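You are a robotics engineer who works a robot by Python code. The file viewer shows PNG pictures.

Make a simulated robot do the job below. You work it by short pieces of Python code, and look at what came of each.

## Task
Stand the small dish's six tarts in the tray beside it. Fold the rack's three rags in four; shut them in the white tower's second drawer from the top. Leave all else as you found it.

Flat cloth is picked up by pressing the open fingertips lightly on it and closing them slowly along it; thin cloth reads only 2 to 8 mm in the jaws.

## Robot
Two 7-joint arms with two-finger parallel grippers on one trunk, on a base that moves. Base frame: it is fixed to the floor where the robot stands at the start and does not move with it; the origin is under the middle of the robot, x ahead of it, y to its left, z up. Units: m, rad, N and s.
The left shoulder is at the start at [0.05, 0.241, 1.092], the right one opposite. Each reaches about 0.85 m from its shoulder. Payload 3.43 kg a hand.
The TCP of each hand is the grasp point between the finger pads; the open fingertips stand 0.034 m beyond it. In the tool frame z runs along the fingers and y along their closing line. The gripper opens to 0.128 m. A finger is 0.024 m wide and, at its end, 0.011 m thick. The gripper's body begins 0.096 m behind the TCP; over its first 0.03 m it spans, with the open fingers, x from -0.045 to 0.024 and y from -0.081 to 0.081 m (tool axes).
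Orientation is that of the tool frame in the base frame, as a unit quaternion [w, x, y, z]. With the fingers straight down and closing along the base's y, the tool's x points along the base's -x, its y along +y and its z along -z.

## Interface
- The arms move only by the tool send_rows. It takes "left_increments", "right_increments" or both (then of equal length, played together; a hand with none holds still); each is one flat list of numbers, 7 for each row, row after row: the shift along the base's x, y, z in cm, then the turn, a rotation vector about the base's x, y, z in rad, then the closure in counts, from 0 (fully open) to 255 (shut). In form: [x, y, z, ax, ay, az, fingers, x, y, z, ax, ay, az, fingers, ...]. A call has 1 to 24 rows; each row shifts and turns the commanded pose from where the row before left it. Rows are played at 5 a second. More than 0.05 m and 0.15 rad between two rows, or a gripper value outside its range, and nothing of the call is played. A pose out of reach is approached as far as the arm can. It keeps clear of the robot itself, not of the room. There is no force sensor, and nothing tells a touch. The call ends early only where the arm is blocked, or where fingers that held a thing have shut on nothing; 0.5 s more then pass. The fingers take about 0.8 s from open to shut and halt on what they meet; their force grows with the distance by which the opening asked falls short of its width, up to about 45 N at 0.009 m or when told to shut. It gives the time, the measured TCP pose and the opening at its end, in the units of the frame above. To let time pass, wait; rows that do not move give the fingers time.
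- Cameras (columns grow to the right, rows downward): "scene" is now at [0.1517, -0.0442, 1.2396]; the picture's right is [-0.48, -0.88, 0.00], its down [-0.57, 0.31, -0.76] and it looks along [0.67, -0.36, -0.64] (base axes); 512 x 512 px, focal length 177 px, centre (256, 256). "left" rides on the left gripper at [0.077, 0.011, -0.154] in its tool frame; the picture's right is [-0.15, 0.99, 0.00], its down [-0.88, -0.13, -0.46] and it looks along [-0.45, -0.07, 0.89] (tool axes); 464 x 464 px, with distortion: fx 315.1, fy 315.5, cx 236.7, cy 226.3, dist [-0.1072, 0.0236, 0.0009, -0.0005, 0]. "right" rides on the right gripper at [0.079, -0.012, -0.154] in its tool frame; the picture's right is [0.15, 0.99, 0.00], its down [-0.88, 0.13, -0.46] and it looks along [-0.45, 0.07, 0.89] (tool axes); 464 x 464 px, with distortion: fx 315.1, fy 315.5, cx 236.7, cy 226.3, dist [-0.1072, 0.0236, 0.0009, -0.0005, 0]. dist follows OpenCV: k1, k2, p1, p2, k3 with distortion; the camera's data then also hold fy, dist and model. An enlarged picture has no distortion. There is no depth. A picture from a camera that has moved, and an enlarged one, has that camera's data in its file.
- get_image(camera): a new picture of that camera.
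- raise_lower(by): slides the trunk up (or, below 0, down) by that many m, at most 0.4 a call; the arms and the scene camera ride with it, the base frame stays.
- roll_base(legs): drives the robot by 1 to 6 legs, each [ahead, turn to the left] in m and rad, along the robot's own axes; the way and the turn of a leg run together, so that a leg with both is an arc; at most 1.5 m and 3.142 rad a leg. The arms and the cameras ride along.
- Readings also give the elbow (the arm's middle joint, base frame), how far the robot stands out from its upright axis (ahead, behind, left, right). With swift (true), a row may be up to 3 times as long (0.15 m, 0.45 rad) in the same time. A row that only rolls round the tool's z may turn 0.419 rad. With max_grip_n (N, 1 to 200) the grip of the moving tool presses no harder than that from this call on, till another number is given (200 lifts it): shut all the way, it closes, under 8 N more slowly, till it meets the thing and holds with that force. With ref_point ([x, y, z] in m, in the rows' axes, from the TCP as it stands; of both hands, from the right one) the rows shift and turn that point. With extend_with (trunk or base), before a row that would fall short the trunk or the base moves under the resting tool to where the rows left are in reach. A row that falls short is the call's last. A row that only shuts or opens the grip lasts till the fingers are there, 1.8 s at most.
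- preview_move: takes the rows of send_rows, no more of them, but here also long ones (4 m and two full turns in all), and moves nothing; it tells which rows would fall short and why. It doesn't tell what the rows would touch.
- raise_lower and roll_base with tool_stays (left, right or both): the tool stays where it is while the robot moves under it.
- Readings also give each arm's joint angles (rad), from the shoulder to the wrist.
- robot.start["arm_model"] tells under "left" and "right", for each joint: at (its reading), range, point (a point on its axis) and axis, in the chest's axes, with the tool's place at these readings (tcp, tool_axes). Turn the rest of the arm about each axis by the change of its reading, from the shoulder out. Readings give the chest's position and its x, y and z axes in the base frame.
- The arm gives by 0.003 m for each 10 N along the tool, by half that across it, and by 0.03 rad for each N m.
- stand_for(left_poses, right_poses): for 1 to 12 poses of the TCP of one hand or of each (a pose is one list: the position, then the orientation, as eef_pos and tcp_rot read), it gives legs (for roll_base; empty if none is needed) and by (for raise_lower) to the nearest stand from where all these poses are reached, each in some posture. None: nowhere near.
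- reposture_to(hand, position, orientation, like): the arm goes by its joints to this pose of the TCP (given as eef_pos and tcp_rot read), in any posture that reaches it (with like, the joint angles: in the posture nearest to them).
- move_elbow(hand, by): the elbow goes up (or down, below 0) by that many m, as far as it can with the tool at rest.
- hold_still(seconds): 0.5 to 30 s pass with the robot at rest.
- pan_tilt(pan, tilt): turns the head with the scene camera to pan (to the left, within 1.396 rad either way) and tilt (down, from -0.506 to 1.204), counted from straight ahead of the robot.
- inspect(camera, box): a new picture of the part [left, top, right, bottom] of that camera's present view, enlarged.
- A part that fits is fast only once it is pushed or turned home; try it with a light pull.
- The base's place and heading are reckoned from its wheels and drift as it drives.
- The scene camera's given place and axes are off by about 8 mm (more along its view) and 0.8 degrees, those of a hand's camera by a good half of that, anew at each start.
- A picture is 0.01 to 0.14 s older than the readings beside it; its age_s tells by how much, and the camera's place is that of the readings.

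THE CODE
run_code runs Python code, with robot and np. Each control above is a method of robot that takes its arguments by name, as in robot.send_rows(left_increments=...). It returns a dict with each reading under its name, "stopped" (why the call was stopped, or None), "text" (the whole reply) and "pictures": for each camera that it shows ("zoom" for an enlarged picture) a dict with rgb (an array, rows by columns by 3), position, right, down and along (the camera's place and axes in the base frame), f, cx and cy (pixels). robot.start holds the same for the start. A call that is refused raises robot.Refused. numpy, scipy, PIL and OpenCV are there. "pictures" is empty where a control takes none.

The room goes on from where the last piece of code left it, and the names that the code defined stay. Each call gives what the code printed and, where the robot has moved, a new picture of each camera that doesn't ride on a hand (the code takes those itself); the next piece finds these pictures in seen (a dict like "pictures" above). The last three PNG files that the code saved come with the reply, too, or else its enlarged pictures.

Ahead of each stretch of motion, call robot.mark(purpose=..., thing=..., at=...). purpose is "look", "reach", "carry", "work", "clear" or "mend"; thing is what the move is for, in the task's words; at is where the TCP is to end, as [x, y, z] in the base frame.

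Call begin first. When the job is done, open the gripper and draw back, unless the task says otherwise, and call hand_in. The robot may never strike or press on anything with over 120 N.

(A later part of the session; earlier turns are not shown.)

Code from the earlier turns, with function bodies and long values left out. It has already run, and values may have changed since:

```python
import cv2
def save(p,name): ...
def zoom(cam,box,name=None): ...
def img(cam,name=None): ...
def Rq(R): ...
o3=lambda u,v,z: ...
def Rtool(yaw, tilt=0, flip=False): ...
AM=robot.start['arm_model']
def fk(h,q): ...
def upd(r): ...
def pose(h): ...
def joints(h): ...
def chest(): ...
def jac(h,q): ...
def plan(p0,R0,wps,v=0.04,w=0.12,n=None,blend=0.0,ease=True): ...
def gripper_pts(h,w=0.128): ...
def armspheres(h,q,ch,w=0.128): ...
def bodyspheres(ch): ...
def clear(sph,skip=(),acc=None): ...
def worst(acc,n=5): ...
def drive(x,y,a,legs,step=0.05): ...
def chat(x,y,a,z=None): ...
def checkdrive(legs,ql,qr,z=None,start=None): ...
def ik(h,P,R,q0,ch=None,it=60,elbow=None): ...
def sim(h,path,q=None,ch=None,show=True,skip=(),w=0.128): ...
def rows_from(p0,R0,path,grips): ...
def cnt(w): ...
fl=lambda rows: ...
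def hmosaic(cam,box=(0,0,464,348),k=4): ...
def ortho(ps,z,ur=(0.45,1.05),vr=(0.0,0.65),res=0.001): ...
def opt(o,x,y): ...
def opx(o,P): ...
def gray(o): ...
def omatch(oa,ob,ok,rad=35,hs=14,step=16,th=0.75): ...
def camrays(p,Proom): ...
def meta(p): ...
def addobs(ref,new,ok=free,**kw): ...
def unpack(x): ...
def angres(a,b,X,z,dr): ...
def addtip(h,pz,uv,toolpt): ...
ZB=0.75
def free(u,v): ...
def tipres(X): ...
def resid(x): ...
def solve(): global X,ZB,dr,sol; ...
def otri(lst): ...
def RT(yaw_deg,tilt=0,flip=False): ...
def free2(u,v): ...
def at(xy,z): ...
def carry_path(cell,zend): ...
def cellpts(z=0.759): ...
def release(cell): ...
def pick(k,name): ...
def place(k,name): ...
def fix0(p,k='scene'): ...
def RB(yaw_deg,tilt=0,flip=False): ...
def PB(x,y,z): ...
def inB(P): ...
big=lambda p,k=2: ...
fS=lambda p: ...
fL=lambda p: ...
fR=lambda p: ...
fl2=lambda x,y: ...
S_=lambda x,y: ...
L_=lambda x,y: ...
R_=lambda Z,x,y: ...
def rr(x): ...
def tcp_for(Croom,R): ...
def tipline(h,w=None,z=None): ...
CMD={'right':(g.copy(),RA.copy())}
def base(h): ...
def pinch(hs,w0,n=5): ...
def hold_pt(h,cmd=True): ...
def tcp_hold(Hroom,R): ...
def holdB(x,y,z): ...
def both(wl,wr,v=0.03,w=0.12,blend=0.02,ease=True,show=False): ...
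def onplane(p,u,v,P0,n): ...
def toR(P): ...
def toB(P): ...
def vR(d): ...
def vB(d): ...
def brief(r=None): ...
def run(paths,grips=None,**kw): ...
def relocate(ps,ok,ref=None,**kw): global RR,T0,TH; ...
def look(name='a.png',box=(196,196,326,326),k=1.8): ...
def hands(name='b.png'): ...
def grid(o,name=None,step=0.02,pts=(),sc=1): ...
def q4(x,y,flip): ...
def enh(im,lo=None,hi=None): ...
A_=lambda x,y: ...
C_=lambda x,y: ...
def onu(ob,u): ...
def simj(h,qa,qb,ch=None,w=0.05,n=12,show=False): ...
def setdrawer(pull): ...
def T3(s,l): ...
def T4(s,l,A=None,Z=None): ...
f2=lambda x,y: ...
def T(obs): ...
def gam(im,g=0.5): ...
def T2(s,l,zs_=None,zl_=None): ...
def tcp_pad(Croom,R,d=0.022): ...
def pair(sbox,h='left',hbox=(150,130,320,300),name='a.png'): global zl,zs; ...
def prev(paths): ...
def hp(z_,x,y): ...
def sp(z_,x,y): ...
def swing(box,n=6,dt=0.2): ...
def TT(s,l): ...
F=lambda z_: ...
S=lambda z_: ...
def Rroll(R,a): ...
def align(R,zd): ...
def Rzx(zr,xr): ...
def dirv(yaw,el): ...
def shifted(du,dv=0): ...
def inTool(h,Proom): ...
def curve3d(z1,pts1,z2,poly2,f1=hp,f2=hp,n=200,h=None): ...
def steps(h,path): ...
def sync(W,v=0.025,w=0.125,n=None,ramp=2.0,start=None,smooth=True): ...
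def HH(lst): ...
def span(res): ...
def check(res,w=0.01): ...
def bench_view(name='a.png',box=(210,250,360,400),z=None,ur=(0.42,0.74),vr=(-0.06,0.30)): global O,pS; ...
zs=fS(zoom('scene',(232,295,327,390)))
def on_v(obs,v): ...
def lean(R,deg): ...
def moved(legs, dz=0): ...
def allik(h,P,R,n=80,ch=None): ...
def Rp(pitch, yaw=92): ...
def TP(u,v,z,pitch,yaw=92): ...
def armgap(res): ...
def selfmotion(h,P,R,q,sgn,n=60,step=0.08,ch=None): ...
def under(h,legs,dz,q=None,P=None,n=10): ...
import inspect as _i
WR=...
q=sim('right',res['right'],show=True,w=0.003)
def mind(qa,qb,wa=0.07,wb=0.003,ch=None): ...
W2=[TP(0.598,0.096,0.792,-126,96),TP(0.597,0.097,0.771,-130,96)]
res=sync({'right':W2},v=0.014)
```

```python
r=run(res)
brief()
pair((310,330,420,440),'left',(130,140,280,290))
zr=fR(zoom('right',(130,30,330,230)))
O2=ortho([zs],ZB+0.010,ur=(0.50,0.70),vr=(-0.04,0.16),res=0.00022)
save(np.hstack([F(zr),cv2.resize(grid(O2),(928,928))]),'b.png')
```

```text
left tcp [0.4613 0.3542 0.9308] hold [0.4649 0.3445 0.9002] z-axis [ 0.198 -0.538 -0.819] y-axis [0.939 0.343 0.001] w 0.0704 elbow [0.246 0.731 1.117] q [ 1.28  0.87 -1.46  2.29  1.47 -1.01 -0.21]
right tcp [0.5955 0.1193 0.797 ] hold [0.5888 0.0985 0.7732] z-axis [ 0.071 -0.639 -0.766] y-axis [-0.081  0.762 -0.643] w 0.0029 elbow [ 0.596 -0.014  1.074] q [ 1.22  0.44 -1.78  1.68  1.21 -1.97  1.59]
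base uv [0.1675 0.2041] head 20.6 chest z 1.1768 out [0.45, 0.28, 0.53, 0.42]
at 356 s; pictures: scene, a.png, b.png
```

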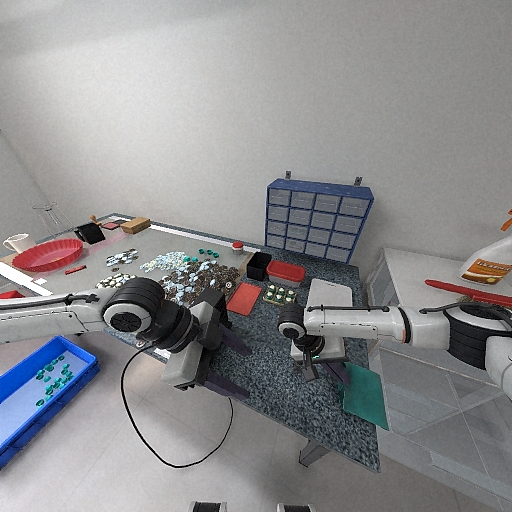

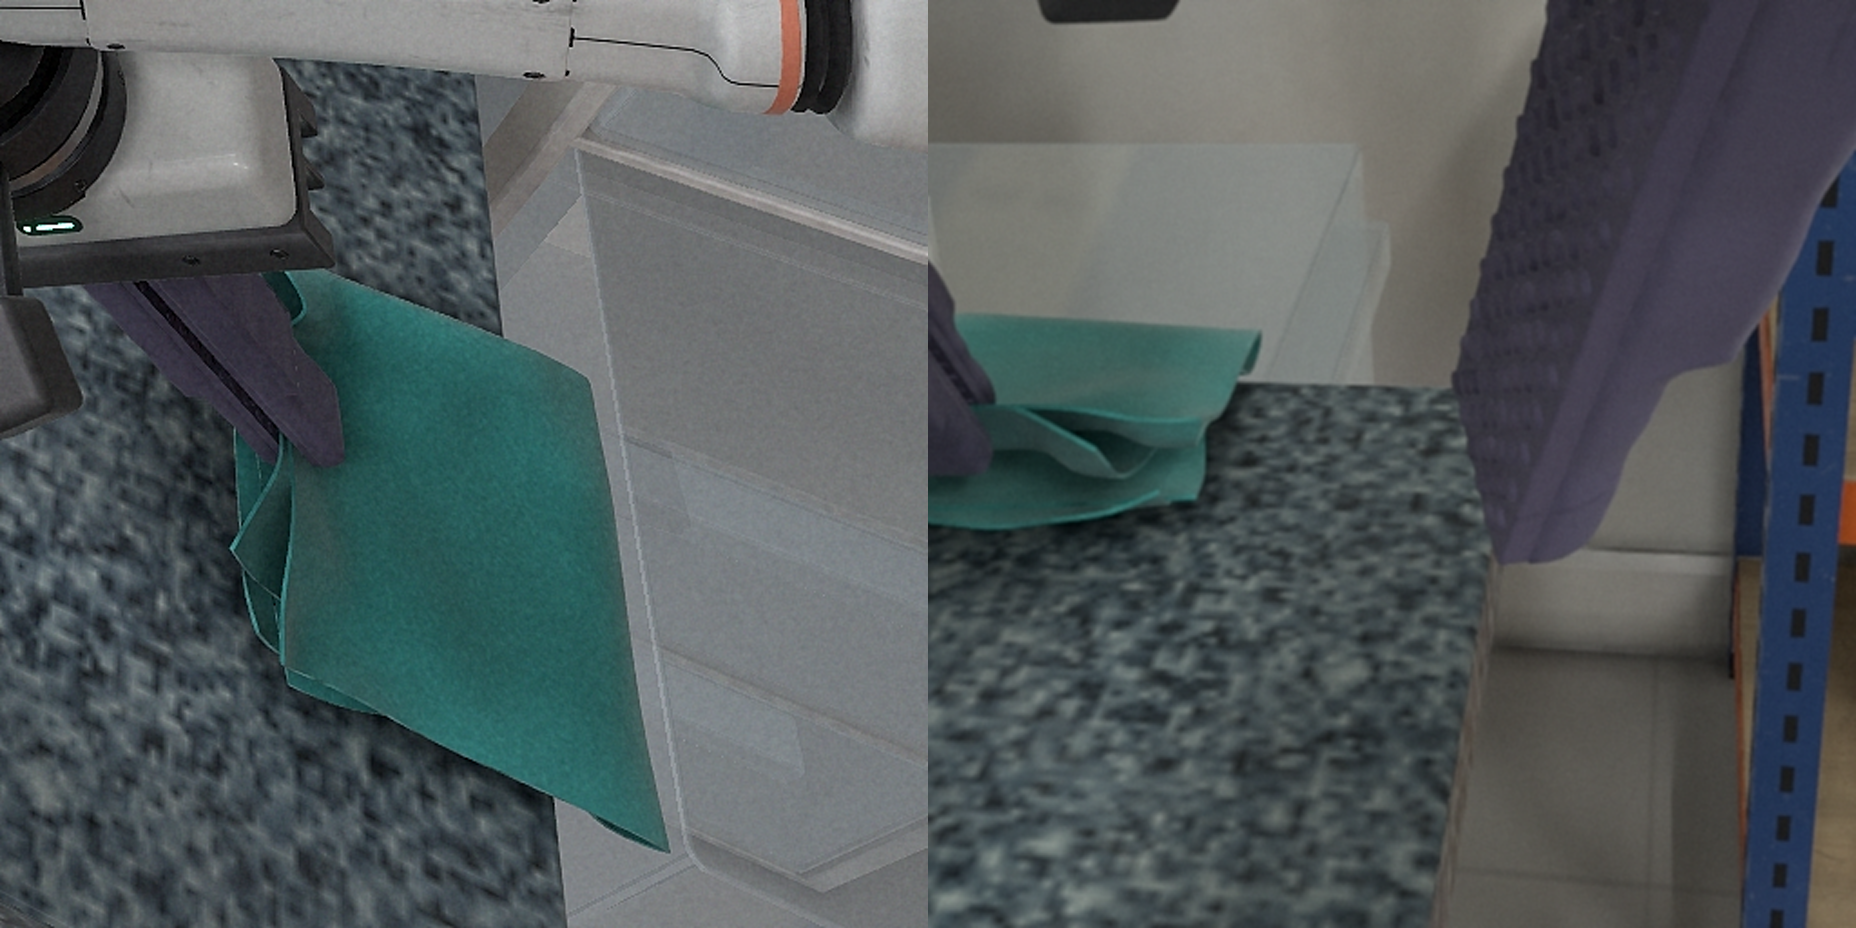

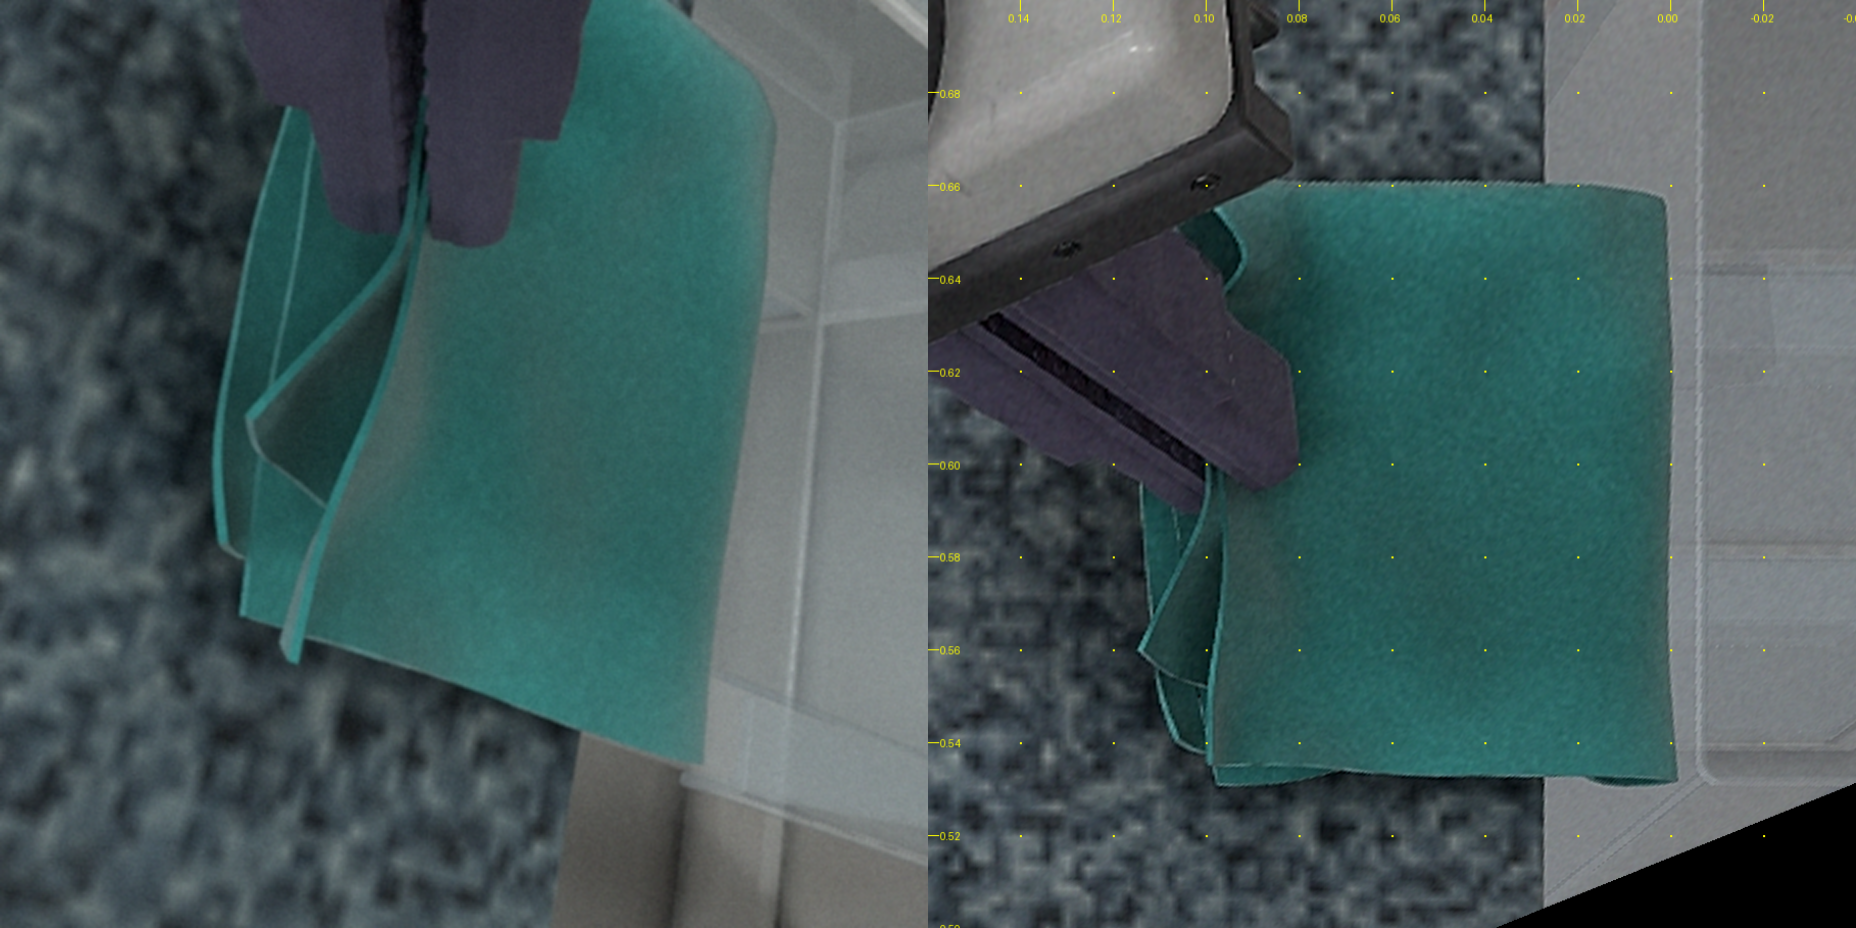

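```python
Wrel=[TP(0.5965,0.099,0.772,-130,96),TP(0.595,0.122,0.783,-130,96),TP(0.596,0.122,0.815,-122,95),TP(0.598,0.06,0.845,-88,93),TP(0.598,-0.02,0.83,-50,91),TP(0.598,-0.045,0.785,-22,90),TP(0.598,-0.03,0.763,-12,90)]
res=sync({'right':Wrel},v=0.04,w=0.14)
print(len(res['right']))
q=sim('right',res['right'],show=True,w=0.06)
prev({'right':res['right'][:24]})
```

```text
17
0 tcp [0.593 0.129 0.801] elb [ 0.596 -0.005  1.074] wr [0.577 0.28  0.982] [ 1.23  0.41 -1.77  1.67  1.23 -1.98  1.6 ] 0.0
1 tcp [0.593 0.143 0.82 ] elb [ 0.6   -0.004  1.084] wr [0.579 0.286 1.008] [ 1.26  0.41 -1.73  1.7   1.27 -1.99  1.61] 0.0
2 tcp [0.595 0.137 0.849] elb [ 0.602 -0.045  1.102] wr [0.585 0.252 1.055] [ 1.3   0.55 -1.64  1.85  1.31 -1.94  1.61] 0.0
3 tcp [0.596 0.122 0.862] elb [ 0.594 -0.093  1.113] wr [0.589 0.206 1.083] [ 1.31  0.71 -1.58  1.99  1.32 -1.85  1.57] 0.0
4 tcp [0.597 0.1   0.872] elb [ 0.573 -0.147  1.123] wr [0.593 0.152 1.102] [ 1.31  0.9  -1.52  2.1   1.33 -1.74  1.5 ] 0.0
5 tcp [0.598 0.076 0.878] elb [ 0.54  -0.2    1.134] wr [0.596 0.095 1.113] [ 1.28  1.1  -1.47  2.19  1.36 -1.59  1.39] 0.0
6 tcp [0.598 0.054 0.879] elb [ 0.498 -0.243  1.146] wr [0.599 0.039 1.114] [ 1.24  1.3  -1.44  2.23  1.41 -1.41  1.24] 0.0
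7 tcp [0.599 0.031 0.877] elb [ 0.453 -0.275  1.162] wr [ 0.6   -0.018  1.108] [ 1.19  1.49 -1.43  2.23  1.5  -1.22  1.05] 0.0
8 tcp [0.599 0.007 0.873] elb [ 0.413 -0.294  1.179] wr [ 0.601 -0.075  1.094] [ 1.14  1.64 -1.46  2.18  1.66 -1.03  0.79] 0.0
9 tcp [ 0.599 -0.017  0.866] elb [ 0.386 -0.302  1.192] wr [ 0.601 -0.129  1.074] [ 1.11  1.74 -1.53  2.09  1.9  -0.89  0.47] 0.0
10 tcp [ 0.598 -0.036  0.859] elb [ 0.373 -0.305  1.196] wr [ 0.601 -0.177  1.048] [ 1.11  1.78 -1.63  1.98  2.19 -0.84  0.12] 0.0
11 tcp [ 0.598 -0.05   0.85 ] elb [ 0.373 -0.306  1.192] wr [ 0.601 -0.217  1.017] [ 1.14  1.78 -1.77  1.85  2.49 -0.86 -0.22] 0.0
12 tcp [ 0.598 -0.064  0.834] elb [ 0.387 -0.302  1.181] wr [ 0.6   -0.253  0.975] [ 1.17  1.72 -1.93  1.68  2.78 -0.94 -0.54] 0.0
13 tcp [ 0.598 -0.074  0.814] elb [ 0.379 -0.303  1.152] wr [ 0.593 -0.277  0.942] [ 1.77  1.73 -2.55  1.56  2.84 -1.06 -0.65] 0.0201
14 tcp [ 0.598 -0.076  0.793] elb [ 0.359 -0.307  1.147] wr [ 0.575 -0.286  0.939] [ 1.79  1.8  -2.55  1.58  2.84 -1.1  -0.67] 0.079
15 tcp [ 0.598 -0.067  0.776] elb [ 0.346 -0.309  1.144] wr [ 0.563 -0.284  0.938] [ 1.8   1.85 -2.55  1.61  2.84 -1.11 -0.67] 0.1252
16 tcp [ 0.598 -0.063  0.77 ] elb [ 0.342 -0.309  1.143] wr [ 0.56  -0.282  0.937] [ 1.8   1.86 -2.55  1.63  2.84 -1.11 -0.67] 0.141
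right err 0.141 q [ 1.8   1.86 -2.55  1.63  2.84 -1.11 -0.67] elb [ 0.342 -0.309  1.143] [('bench', 'r.finger', 0.003), ('post', 'r.fore', 0.057), ('post', 'r.upper', 0.057), ('shelf', 'r.fore', 0.058), ('shelf', 'r.upper', 0.058)]
right hand would fall short: row 14, 15, 16, 17 (row 14: joint 3, 5 at its end (1 is at the shoulder); short by 0.006 m and 0.035 rad; another posture of the arm reaches the last pose; with extend_with the robot looks for a place from which the rows are in reach)
at 356 s; pictures: scene
```

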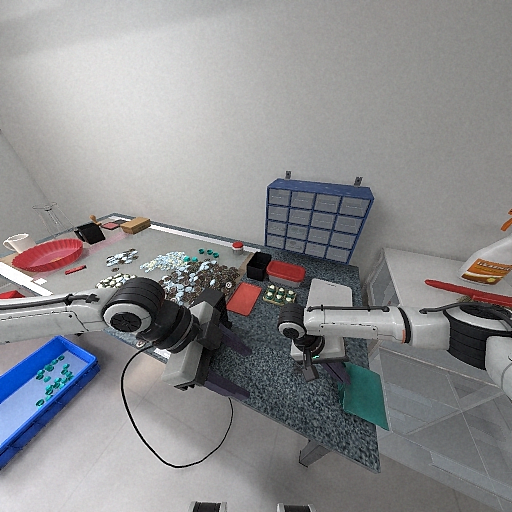

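```python
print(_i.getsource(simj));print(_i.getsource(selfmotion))
c0=chest()
for dz in [0,-0.07,-0.14]:
    ch=(c0[0]+[0,0,dz],c0[1])
    for pitch in [-12,-25]:
        P_,R_=TP(0.598,0.0205,0.755,pitch,90)
        print('dz',dz,'pitch',pitch)
        for q in allik('right',P_,R_,60,ch):
            o=ik('right',P_,R_,q,ch);print('   ',q.round(2),toR(o[2][3]).round(2),worst(clear(armspheres('right',q,ch,0.06),skip=[('bench','finger'),('leg','finger')]),2))
```

```text
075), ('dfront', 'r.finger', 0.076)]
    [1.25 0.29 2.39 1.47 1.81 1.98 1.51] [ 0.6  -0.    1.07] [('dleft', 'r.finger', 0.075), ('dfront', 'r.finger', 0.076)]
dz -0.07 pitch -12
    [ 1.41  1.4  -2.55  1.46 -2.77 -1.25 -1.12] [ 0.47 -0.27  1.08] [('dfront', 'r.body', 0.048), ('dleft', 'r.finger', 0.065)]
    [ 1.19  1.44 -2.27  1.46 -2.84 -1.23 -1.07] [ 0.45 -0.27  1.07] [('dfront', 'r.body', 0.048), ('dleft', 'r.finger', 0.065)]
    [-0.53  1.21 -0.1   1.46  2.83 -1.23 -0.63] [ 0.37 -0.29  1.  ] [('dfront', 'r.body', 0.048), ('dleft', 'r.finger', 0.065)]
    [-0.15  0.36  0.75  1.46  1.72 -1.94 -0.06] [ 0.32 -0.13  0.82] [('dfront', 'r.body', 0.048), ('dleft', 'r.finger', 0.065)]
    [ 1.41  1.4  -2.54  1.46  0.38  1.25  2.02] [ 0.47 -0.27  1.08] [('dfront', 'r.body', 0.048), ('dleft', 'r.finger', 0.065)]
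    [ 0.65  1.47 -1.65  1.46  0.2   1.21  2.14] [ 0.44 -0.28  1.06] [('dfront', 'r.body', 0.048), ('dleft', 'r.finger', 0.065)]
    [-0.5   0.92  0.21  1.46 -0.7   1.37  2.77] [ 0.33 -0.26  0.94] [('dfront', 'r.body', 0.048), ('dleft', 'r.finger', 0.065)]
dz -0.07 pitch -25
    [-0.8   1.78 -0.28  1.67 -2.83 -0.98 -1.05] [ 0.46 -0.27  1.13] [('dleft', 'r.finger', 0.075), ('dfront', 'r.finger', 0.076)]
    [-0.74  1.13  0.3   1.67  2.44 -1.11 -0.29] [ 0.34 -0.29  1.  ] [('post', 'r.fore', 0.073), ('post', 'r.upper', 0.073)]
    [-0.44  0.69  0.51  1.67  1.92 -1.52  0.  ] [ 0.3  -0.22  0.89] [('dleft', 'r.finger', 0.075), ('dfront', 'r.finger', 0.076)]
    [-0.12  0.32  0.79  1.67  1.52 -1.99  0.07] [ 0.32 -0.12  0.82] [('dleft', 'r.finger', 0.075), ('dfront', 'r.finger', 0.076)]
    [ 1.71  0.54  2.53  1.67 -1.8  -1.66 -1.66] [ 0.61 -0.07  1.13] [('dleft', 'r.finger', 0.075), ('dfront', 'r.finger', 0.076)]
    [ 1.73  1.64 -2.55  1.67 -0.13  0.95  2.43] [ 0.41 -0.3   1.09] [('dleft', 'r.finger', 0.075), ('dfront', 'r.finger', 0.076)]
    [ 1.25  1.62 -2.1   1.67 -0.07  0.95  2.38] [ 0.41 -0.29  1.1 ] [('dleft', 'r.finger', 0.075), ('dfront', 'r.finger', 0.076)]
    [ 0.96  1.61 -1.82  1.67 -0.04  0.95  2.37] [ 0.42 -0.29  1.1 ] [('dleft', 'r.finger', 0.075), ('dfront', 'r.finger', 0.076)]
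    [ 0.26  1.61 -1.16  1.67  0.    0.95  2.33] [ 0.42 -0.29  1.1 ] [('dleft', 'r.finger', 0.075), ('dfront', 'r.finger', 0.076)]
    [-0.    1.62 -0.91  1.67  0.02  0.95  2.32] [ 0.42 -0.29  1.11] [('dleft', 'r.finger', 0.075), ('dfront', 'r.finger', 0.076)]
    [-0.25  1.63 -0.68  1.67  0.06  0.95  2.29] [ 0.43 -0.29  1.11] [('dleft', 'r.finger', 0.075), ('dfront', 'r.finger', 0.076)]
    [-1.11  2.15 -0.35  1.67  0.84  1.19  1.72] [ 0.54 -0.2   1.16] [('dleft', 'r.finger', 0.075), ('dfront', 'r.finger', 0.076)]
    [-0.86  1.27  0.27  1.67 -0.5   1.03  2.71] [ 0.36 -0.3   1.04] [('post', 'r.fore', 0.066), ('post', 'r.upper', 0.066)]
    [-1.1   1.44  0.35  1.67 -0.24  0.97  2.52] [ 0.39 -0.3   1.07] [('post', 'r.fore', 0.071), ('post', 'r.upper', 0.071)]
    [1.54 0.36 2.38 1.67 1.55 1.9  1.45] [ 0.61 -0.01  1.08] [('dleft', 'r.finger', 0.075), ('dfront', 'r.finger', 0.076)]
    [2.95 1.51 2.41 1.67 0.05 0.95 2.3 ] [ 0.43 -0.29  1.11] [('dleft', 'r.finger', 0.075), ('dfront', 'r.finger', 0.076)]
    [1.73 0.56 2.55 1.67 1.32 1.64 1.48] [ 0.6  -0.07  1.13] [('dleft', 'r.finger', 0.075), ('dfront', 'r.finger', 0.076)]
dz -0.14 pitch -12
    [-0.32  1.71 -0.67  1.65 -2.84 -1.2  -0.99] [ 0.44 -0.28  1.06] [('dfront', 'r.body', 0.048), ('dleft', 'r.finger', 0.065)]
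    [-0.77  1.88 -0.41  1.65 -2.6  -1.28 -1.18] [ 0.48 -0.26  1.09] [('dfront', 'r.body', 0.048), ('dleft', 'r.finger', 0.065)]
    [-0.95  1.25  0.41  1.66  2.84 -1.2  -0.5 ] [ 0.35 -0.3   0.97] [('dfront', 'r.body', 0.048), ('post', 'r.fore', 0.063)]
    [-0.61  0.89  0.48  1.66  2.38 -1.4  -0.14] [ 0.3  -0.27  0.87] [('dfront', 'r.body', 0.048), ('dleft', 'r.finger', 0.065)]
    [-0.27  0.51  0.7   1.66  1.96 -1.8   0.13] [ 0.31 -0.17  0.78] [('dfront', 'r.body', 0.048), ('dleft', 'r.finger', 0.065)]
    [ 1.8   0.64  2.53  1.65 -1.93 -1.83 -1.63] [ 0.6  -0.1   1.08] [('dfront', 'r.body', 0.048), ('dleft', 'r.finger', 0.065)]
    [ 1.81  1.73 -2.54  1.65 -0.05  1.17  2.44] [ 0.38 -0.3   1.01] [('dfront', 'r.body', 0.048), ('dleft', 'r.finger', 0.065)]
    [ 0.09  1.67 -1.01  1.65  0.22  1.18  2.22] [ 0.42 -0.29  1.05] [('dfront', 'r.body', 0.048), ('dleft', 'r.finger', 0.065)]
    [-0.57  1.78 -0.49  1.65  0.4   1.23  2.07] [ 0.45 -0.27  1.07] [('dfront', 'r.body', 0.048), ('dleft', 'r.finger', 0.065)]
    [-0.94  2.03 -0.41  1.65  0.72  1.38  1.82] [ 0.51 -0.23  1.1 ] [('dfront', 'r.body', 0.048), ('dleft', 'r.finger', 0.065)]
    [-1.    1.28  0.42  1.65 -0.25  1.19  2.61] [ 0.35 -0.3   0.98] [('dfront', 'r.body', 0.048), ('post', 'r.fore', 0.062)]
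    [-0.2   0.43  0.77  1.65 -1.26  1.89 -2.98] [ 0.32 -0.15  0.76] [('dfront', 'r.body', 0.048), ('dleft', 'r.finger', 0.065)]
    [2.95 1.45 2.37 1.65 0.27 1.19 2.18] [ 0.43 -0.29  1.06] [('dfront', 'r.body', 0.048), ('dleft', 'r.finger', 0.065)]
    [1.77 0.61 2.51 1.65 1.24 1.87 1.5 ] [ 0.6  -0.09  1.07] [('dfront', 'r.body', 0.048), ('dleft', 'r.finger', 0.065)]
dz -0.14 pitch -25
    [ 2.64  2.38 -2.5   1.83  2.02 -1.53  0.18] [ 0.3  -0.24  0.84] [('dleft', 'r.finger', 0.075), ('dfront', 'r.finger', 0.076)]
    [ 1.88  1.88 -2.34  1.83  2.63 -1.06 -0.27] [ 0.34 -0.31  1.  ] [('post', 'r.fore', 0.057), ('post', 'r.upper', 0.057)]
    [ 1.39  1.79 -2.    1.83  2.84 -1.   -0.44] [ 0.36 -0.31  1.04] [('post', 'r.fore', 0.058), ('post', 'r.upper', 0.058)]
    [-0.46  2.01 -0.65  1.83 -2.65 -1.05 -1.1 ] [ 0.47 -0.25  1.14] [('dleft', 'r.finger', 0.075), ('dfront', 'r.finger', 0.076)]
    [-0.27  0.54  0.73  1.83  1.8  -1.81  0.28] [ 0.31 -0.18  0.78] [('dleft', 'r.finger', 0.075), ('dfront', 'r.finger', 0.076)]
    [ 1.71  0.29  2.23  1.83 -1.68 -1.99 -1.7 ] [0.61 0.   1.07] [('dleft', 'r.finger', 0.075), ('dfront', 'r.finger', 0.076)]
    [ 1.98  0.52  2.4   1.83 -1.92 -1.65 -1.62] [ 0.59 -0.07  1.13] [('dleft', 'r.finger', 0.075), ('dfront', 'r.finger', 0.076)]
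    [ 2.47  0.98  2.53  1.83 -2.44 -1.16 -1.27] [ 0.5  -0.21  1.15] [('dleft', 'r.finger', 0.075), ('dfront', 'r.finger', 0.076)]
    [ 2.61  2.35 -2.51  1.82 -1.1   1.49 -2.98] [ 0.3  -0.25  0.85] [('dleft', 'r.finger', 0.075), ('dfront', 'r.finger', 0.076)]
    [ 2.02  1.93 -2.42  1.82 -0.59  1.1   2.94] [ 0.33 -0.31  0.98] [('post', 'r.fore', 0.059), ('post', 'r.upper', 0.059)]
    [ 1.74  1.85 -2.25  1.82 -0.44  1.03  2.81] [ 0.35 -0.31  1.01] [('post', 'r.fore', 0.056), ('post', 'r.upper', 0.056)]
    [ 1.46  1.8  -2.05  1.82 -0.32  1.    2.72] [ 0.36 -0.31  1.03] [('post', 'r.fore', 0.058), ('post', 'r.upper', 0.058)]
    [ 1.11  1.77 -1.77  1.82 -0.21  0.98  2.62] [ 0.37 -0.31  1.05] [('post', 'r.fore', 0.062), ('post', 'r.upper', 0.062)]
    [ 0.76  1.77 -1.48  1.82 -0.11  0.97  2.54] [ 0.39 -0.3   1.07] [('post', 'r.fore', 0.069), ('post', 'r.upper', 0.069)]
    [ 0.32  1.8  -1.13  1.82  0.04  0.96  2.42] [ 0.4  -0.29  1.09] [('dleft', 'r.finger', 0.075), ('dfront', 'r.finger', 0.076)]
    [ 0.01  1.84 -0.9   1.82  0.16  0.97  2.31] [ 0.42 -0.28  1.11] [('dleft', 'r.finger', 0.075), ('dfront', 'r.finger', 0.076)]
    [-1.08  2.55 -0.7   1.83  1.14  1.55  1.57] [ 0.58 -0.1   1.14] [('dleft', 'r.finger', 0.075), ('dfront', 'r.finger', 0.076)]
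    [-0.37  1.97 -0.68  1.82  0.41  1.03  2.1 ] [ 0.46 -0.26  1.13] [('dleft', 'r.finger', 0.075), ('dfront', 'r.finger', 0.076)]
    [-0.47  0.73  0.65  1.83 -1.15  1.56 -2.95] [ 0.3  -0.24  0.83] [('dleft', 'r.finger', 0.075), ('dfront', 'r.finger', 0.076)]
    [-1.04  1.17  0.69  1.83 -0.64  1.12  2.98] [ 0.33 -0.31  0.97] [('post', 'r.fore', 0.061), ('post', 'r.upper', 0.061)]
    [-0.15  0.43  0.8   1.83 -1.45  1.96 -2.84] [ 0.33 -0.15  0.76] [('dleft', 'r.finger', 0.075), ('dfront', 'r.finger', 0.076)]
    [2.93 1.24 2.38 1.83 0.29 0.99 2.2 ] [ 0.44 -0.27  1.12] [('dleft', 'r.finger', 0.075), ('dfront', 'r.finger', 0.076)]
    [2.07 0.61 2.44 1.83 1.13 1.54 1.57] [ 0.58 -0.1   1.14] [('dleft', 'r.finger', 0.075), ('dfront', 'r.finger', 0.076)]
at 356 s; pictures: none, as the robot has not moved
```

```python
def simq(h,path,q,ch,w=0.06,skip=(),tag=''):
    acc={};me=0;Q=[]
    for x in path:
        q,e,pts=ik(h,x[0],x[1],q,ch);clear(armspheres(h,q,ch,w),skip,acc);me=max(me,e);Q.append(q)
    print(tag,h,'err',round(me,4),'q',q.round(2),'elb',toR(pts[3]).round(2),worst(acc,4));return q
dz=-0.12
ch=(c0[0]+[0,0,dz],c0[1])
Wrel=[TP(0.5965,0.099,0.772,-130,96),TP(0.595,0.122,0.783,-130,96),TP(0.596,0.122,0.815,-122,95),TP(0.598,0.065,0.86,-88,93),TP(0.598,-0.005,0.89,-55,91),TP(0.598,-0.035,0.905,-32,90)]
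WLt=[(PB(0.43,0.22,1.20),RB(-25,0.9))]
res=sync({'right':Wrel},v=0.04,w=0.14);resL=sync({'left':WLt},n=len(res['right']))
print(len(res['right']),len(resL['left']))
qr=simq('right',res['right'],joints('right'),c0,skip=[('bench','finger')]);ql=simq('left',resL['left'],joints('left'),c0,0.07)
print(worst(clear(armspheres('left',ql,ch,0.07))),mind(ql,qr))
prev({'right':res['right'],'left':resL['left']})
st={'right':(Wrel[-1][0]+[0,0,dz],Wrel[-1][1])}
Wg=[TP(0.598,-0.01,0.772,-28,90),TP(0.598,0.022,0.756,-28,90)]
r2=sync({'right':Wg},start=st,v=0.02);qg=simq('right',r2['right'],qr,ch,0.066,skip=[('leg','finger')],tag='grip')
Wc=[TP(0.600,0.012,0.785,-36,90),TP(0.62,-0.02,0.85,-58,90),TP(0.67,-0.10,0.84,-68,90),TP(0.70,-0.13,0.74,-68,90),TP(0.70,-0.118,0.56,-66,90),TP(0.70,-0.14,0.52,-64,90),TP(0.70,-0.175,0.468,-60,90)]
r3=sync({'right':Wc},start={'right':Wg[-1]},v=0.035);qd=simq('right',r3['right'],qg,ch,0.005,skip=[('leg','finger'),('bench','finger'),('dfloor','finger')],tag='drawer')
```

```text
15 15
 right err 0.0 q [ 1.31  1.89 -1.82  1.78  2.7  -1.11 -0.33] elb [ 0.34 -0.31  1.19] [('post', 'r.fore', 0.055), ('post', 'r.upper', 0.055), ('leg', 'r.finger', 0.061), ('shelf', 'r.fore', 0.064)]
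 left err 0.0 q [ 1.76  1.31 -1.03  2.34  1.57 -1.32  0.67] elb [0.11 0.76 1.2 ] [('heater', 'l.finger', 0.079), ('heater', 'l.body', 0.09), ('heater', 'l.cam', 0.101), ('heater', 'l.wrist', 0.117)]
[('heater', 'l.finger', 0.134), ('heater', 'l.body', 0.224), ('heater', 'l.wrist', 0.238), ('heater', 'l.cam', 0.245), ('heaterfoot', 'l.finger', 0.284)] (0.342, 'l.upper', 'r.upper')
every row is in reach
grip right err 0.0 q [ 1.32  1.77 -1.96  1.83  2.82 -0.94 -0.44] elb [ 0.37 -0.31  1.06] [('bench', 'r.finger', 0.018), ('post', 'r.fore', 0.055), ('post', 'r.upper', 0.055), ('shelf', 'r.fore', 0.061)]
drawer right err 0.0043 q [ 0.63  0.8  -1.46  0.05  2.64 -1.29 -0.83] elb [ 0.51 -0.15  0.87] [('dfront', 'r.cam', 0.023), ('dhandle', 'r.cam', 0.029), ('dleft', 'r.finger', 0.04), ('tophandle', 'r.wrist', 0.045)]
at 356 s; pictures: scene
```

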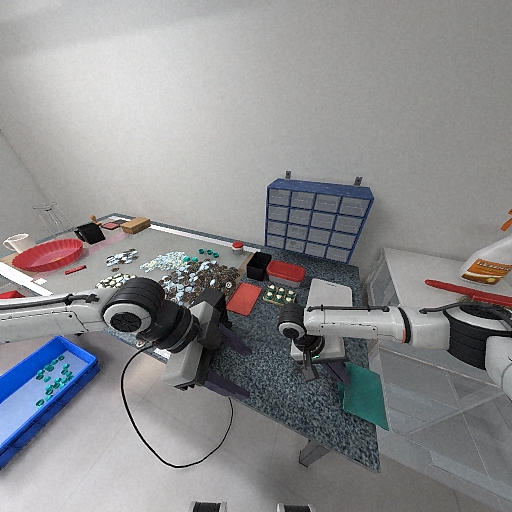

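```python
dz=-0.17
ch=(c0[0]+[0,0,dz],c0[1])
Wrel=[TP(0.5965,0.099,0.772,-130,96),TP(0.595,0.122,0.783,-130,96),TP(0.596,0.122,0.815,-122,95),TP(0.598,0.06,0.845,-88,93),TP(0.598,-0.015,0.83,-48,91)]
WLt=[(PB(0.42,0.21,1.22),RB(-25,0.9))]
res=sync({'right':Wrel},v=0.04,w=0.14);resL=sync({'left':WLt},n=len(res['right']))
print(len(res['right']),len(resL['left']))
qr=simq('right',res['right'],joints('right'),c0,skip=[('bench','finger')]);ql=simq('left',resL['left'],joints('left'),c0,0.07)
print(worst(clear(armspheres('left',ql,ch,0.07)),3))
for k in np.linspace(0,1,8): qr=ik('right',*Wrel[-1],qr,(c0[0]+[0,0,dz*k],c0[1]))[0]
Wg=[TP(0.598,-0.028,0.79,-31,90),TP(0.598,-0.005,0.770,-28,90),TP(0.598,0.022,0.756,-28,90)]
r2=sync({'right':Wg},start={'right':Wrel[-1]},v=0.02);qg=simq('right',r2['right'],qr,ch,0.066,skip=[('leg','finger')],tag='grip')
Wc=[TP(0.600,0.012,0.785,-36,90),TP(0.62,-0.02,0.85,-58,90),TP(0.67,-0.10,0.84,-68,90),TP(0.70,-0.13,0.74,-68,90),TP(0.70,-0.118,0.56,-66,90),TP(0.70,-0.14,0.52,-64,90),TP(0.70,-0.175,0.468,-60,90)]
r3=sync({'right':Wc},start={'right':Wg[-1]},v=0.035);qd=simq('right',r3['right'],qg,ch,0.005,skip=[('leg','finger'),('bench','finger'),('dfloor','finger')],tag='drawer')
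print(worst(clear(bodyspheres(ch)),3))
```

```text
13 13
 right err 0.0 q [ 1.12  1.78 -1.7   1.92  2.37 -0.83 -0.07] elb [ 0.37 -0.31  1.19] [('leg', 'r.finger', 0.061), ('post', 'r.fore', 0.062), ('post', 'r.upper', 0.062), ('shelf', 'r.fore', 0.072)]
 left err 0.0 q [ 1.82  1.25 -1.01  2.32  1.61 -1.39  0.72] elb [0.13 0.76 1.22] [('heater', 'l.finger', 0.085), ('heater', 'l.body', 0.091), ('heater', 'l.cam', 0.102), ('heater', 'l.wrist', 0.118)]
[('heater', 'l.finger', 0.104), ('heater', 'l.body', 0.199), ('heater', 'l.wrist', 0.213)]
grip right err 0.0 q [ 1.31  1.86 -1.79  1.91  2.74 -1.   -0.27] elb [ 0.35 -0.31  1.02] [('bench', 'r.finger', 0.018), ('post', 'r.fore', 0.054), ('post', 'r.upper', 0.054), ('shelf', 'r.fore', 0.071)]
drawer right err 0.0 q [ 0.65  1.16 -1.46  0.7   2.55 -1.08 -0.61] elb [ 0.48 -0.23  0.89] [('dfront', 'r.cam', 0.026), ('dhandle', 'r.cam', 0.031), ('dleft', 'r.finger', 0.04), ('tophandle', 'r.wrist', 0.045)]
[('leg', 'knee', 0.086), ('bench', 'hip', 0.129), ('leg', 'wheel', 0.172)]
at 356 s; pictures: none, as the robot has not moved
```

```python
robot.mark(purpose='clear',thing='teal rag',at=[float(x) for x in Wrel[-1][0]])
run({'right':[base('right')]},{'right':[cnt(0.019)]})
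n=len(res['right'])
g=[cnt(0.019)]*3+list(np.linspace(cnt(0.022),cnt(0.068),n-3))
r=run({'right':res['right'],'left':resL['left']},{'right':g,'left':cnt(0.044)})
brief()
zs=fS(zoom('scene',(310,330,420,440)));zr=fR(zoom('right',(110,20,350,260)))
save(np.hstack([S(zs),F(zr)]),'a.png')
```

```text
right off by mm [0.2 1.4 0.8]
left tcp [0.487  0.5477 1.22  ] hold [0.5056 0.5464 1.1937] z-axis [ 0.781 -0.057 -0.622] y-axis [0.074 0.997 0.001] w 0.0452 elbow [0.131 0.756 1.214] q [ 1.82  1.24 -1.    2.32  1.61 -1.4   0.72]
right tcp [ 0.5986 -0.0363  0.8561] hold [ 0.5894 -0.0158  0.833 ] z-axis [-0.005  0.667 -0.745] y-axis [-0.01   0.745  0.667] w 0.0682 elbow [ 0.364 -0.308  1.18 ] q [ 1.36  1.8  -1.89  1.93  2.29 -0.86 -0.  ]
base uv [0.1675 0.2041] head 20.6 chest z 1.1754 out [0.46, 0.28, 0.6, 0.6]
at 360 s; pictures: scene, a.png
```

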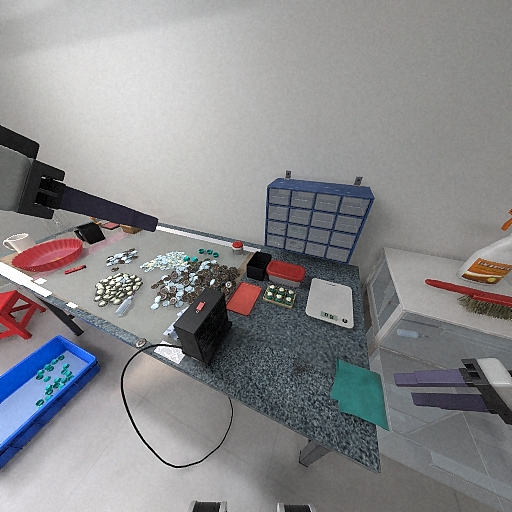

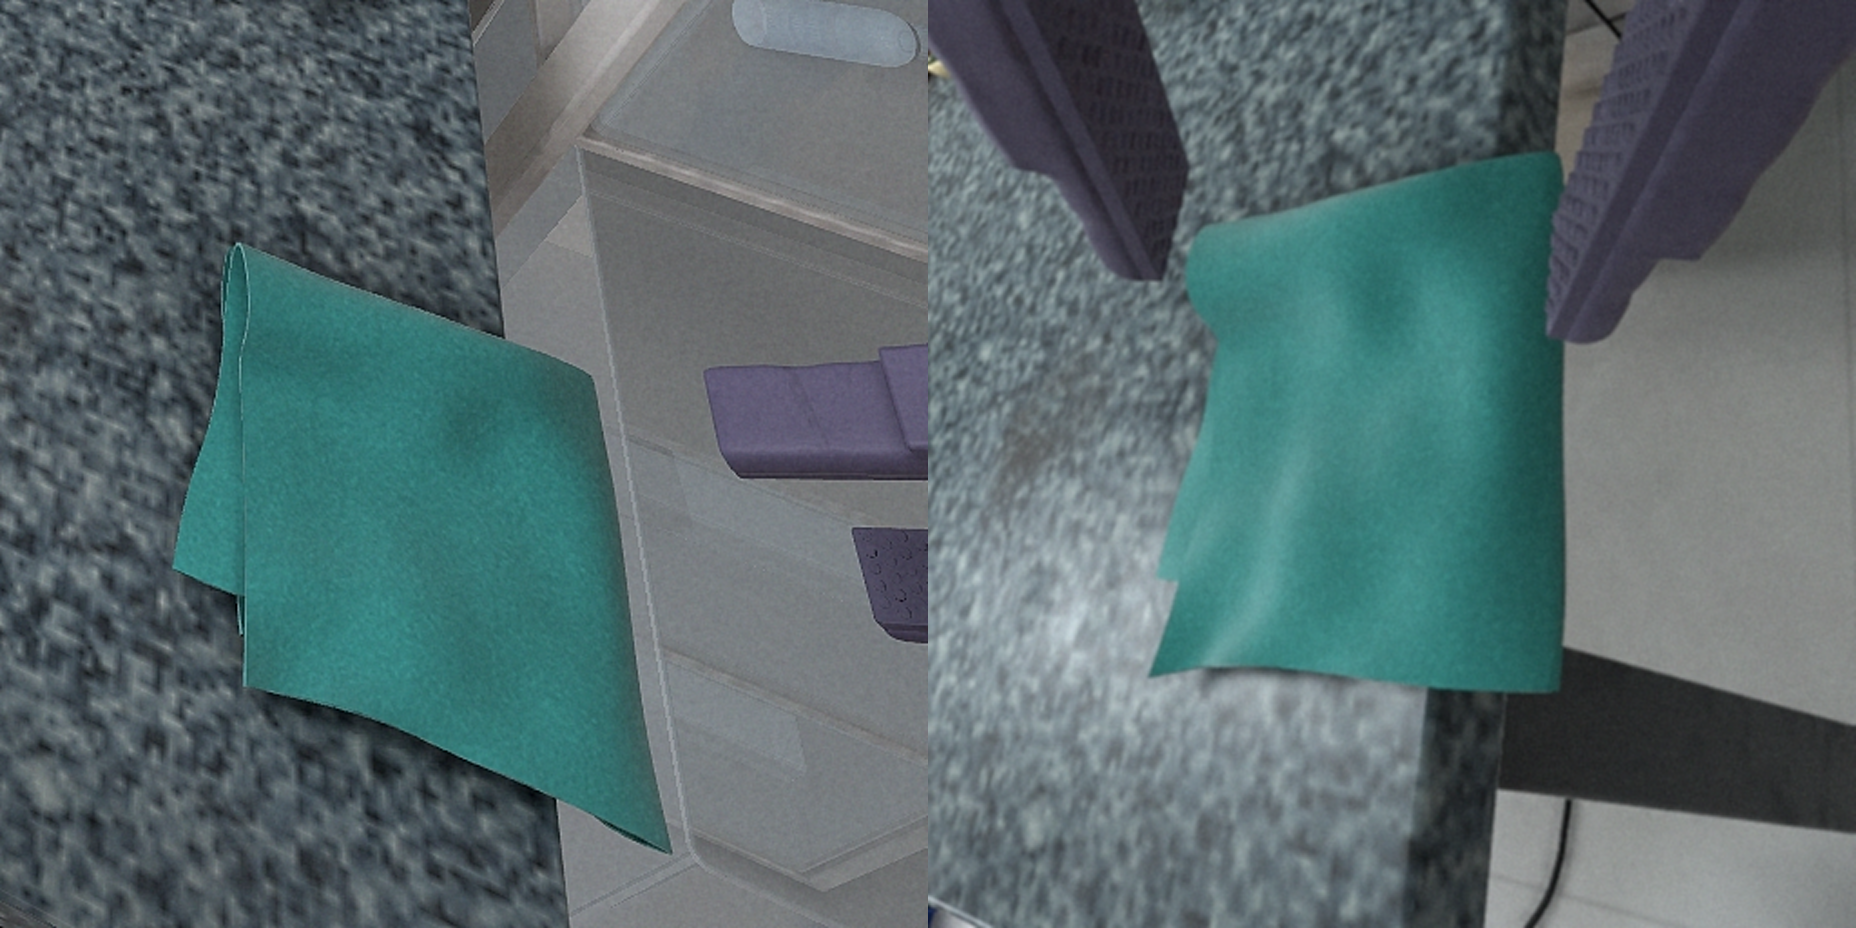

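```python
O2=ortho([zs],ZB+0.012,ur=(0.50,0.70),vr=(-0.04,0.16),res=0.00022);g1=cv2.resize(grid(O2),(928,928))
print(T([sp(zs,672,852),hp(zr,1558-928,690)]),T([sp(zs,246,686),hp(zr,1149-928,677)]),T([sp(zs,174,569),hp(zr,1159-928,577)]))
robot.mark(purpose='reach',thing='folded teal rag',at=[float(x) for x in Wg[-1][0]])
r=upd(robot.raise_lower(by=-0.17,tool_stays='right'));CMD.clear();print(r['stopped'])
brief()
zs=fS(zoom('scene',(310,280,440,410)))
save(np.hstack([g1,S(zs)]),'a.png')
```

```text
(array([ 0.535, -0.007,  0.746]), array([0.0012, 0.0012])) (array([0.524, 0.11 , 0.759]), array([0.001, 0.001])) (array([0.549, 0.129, 0.749]), array([0.0011, 0.0011]))
None
left tcp [0.4868 0.5481 1.0501] hold [0.5055 0.5468 1.0238] z-axis [ 0.781 -0.057 -0.622] y-axis [0.074 0.997 0.001] w 0.0452 elbow [0.13  0.755 1.046] q [ 1.84  1.25 -1.03  2.32  1.61 -1.39  0.72]
right tcp [ 0.5983 -0.0364  0.8561] hold [ 0.5892 -0.0159  0.8329] z-axis [-0.004  0.665 -0.747] y-axis [-0.009  0.747  0.665] w 0.0682 elbow [ 0.325 -0.313  1.01 ] q [ 1.54  1.93 -1.46  2.04  2.28 -1.32  0.4 ]
base uv [0.1675 0.2041] head 20.6 chest z 1.0053 out [0.46, 0.28, 0.6, 0.6]
at 363 s; pictures: scene, a.png
```

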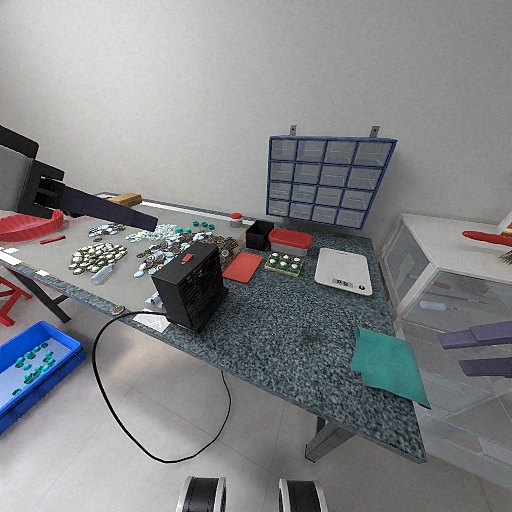

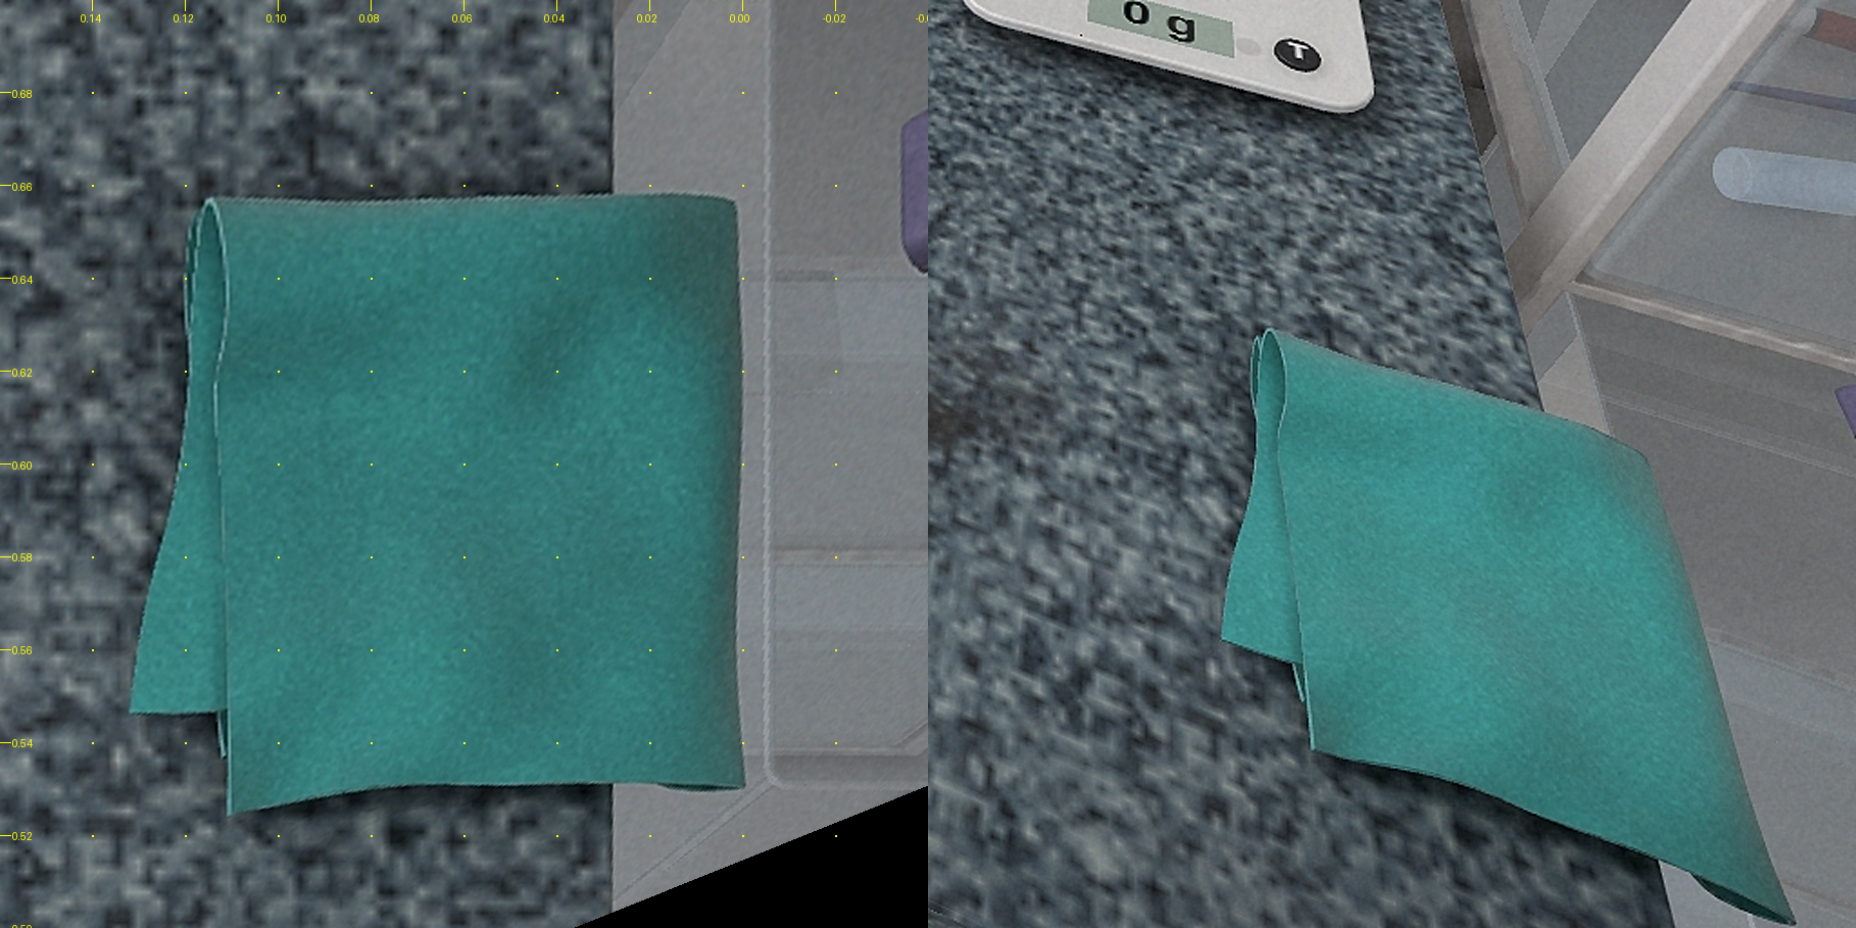

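```python
Wg=[TP(0.597,-0.034,0.79,-32,90),TP(0.597,-0.016,0.763,-28,90),TP(0.597,0.021,0.754,-28,90)]
r2=sync({'right':Wg},v=0.022);simq('right',r2['right'],joints('right'),chest(),0.068,skip=[('leg','finger')]);prev(r2)
```

```text
right err 0.0 q [ 1.59  1.89 -2.    1.91  2.63 -1.04 -0.18] elb [ 0.34 -0.31  1.  ] [('bench', 'r.finger', 0.02), ('post', 'r.fore', 0.052), ('post', 'r.upper', 0.052), ('dleft', 'r.finger', 0.071)]
every row is in reach
at 363 s; pictures: scene
```

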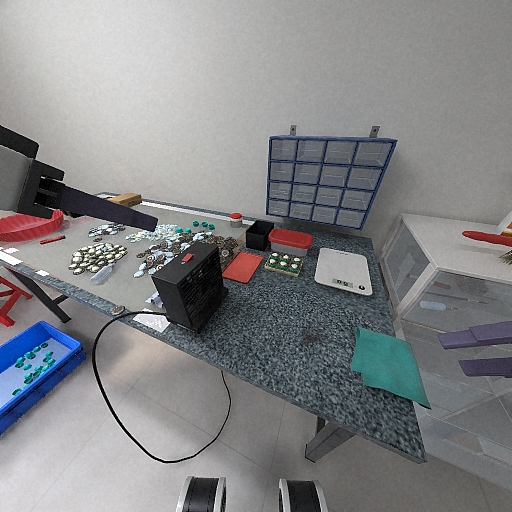

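```python
robot.mark(purpose='reach',thing='folded teal rag',at=[float(x) for x in Wg[-1][0]])
n=len(r2['right'])
r=run(r2,{'right':[cnt(0.068)]*(n-1)+[cnt(0.056)]})
brief()
zs=fS(zoom('scene',(340,300,470,430)));zr=fR(zoom('right',(110,60,350,300)))
save(np.hstack([S(zs),F(zr)]),'a.png')
```

```text
left tcp [0.4867 0.5482 1.0502] hold [0.5053 0.5468 1.0239] z-axis [ 0.781 -0.057 -0.622] y-axis [0.074 0.997 0.001] w 0.0452 elbow [0.13  0.755 1.046] q [ 1.84  1.25 -1.03  2.32  1.61 -1.39  0.72]
right tcp [ 0.5968 -0.0092  0.7695] hold [0.5875 0.0181 0.755 ] z-axis [-0.008  0.884 -0.468] y-axis [0.001 0.468 0.884] w 0.0561 elbow [ 0.339 -0.311  0.998] q [ 1.56  1.88 -1.98  1.9   2.65 -1.04 -0.2 ]
base uv [0.1674 0.2042] head 20.6 chest z 1.0053 out [0.46, 0.28, 0.6, 0.6]
at 365 s; pictures: scene, a.png
```

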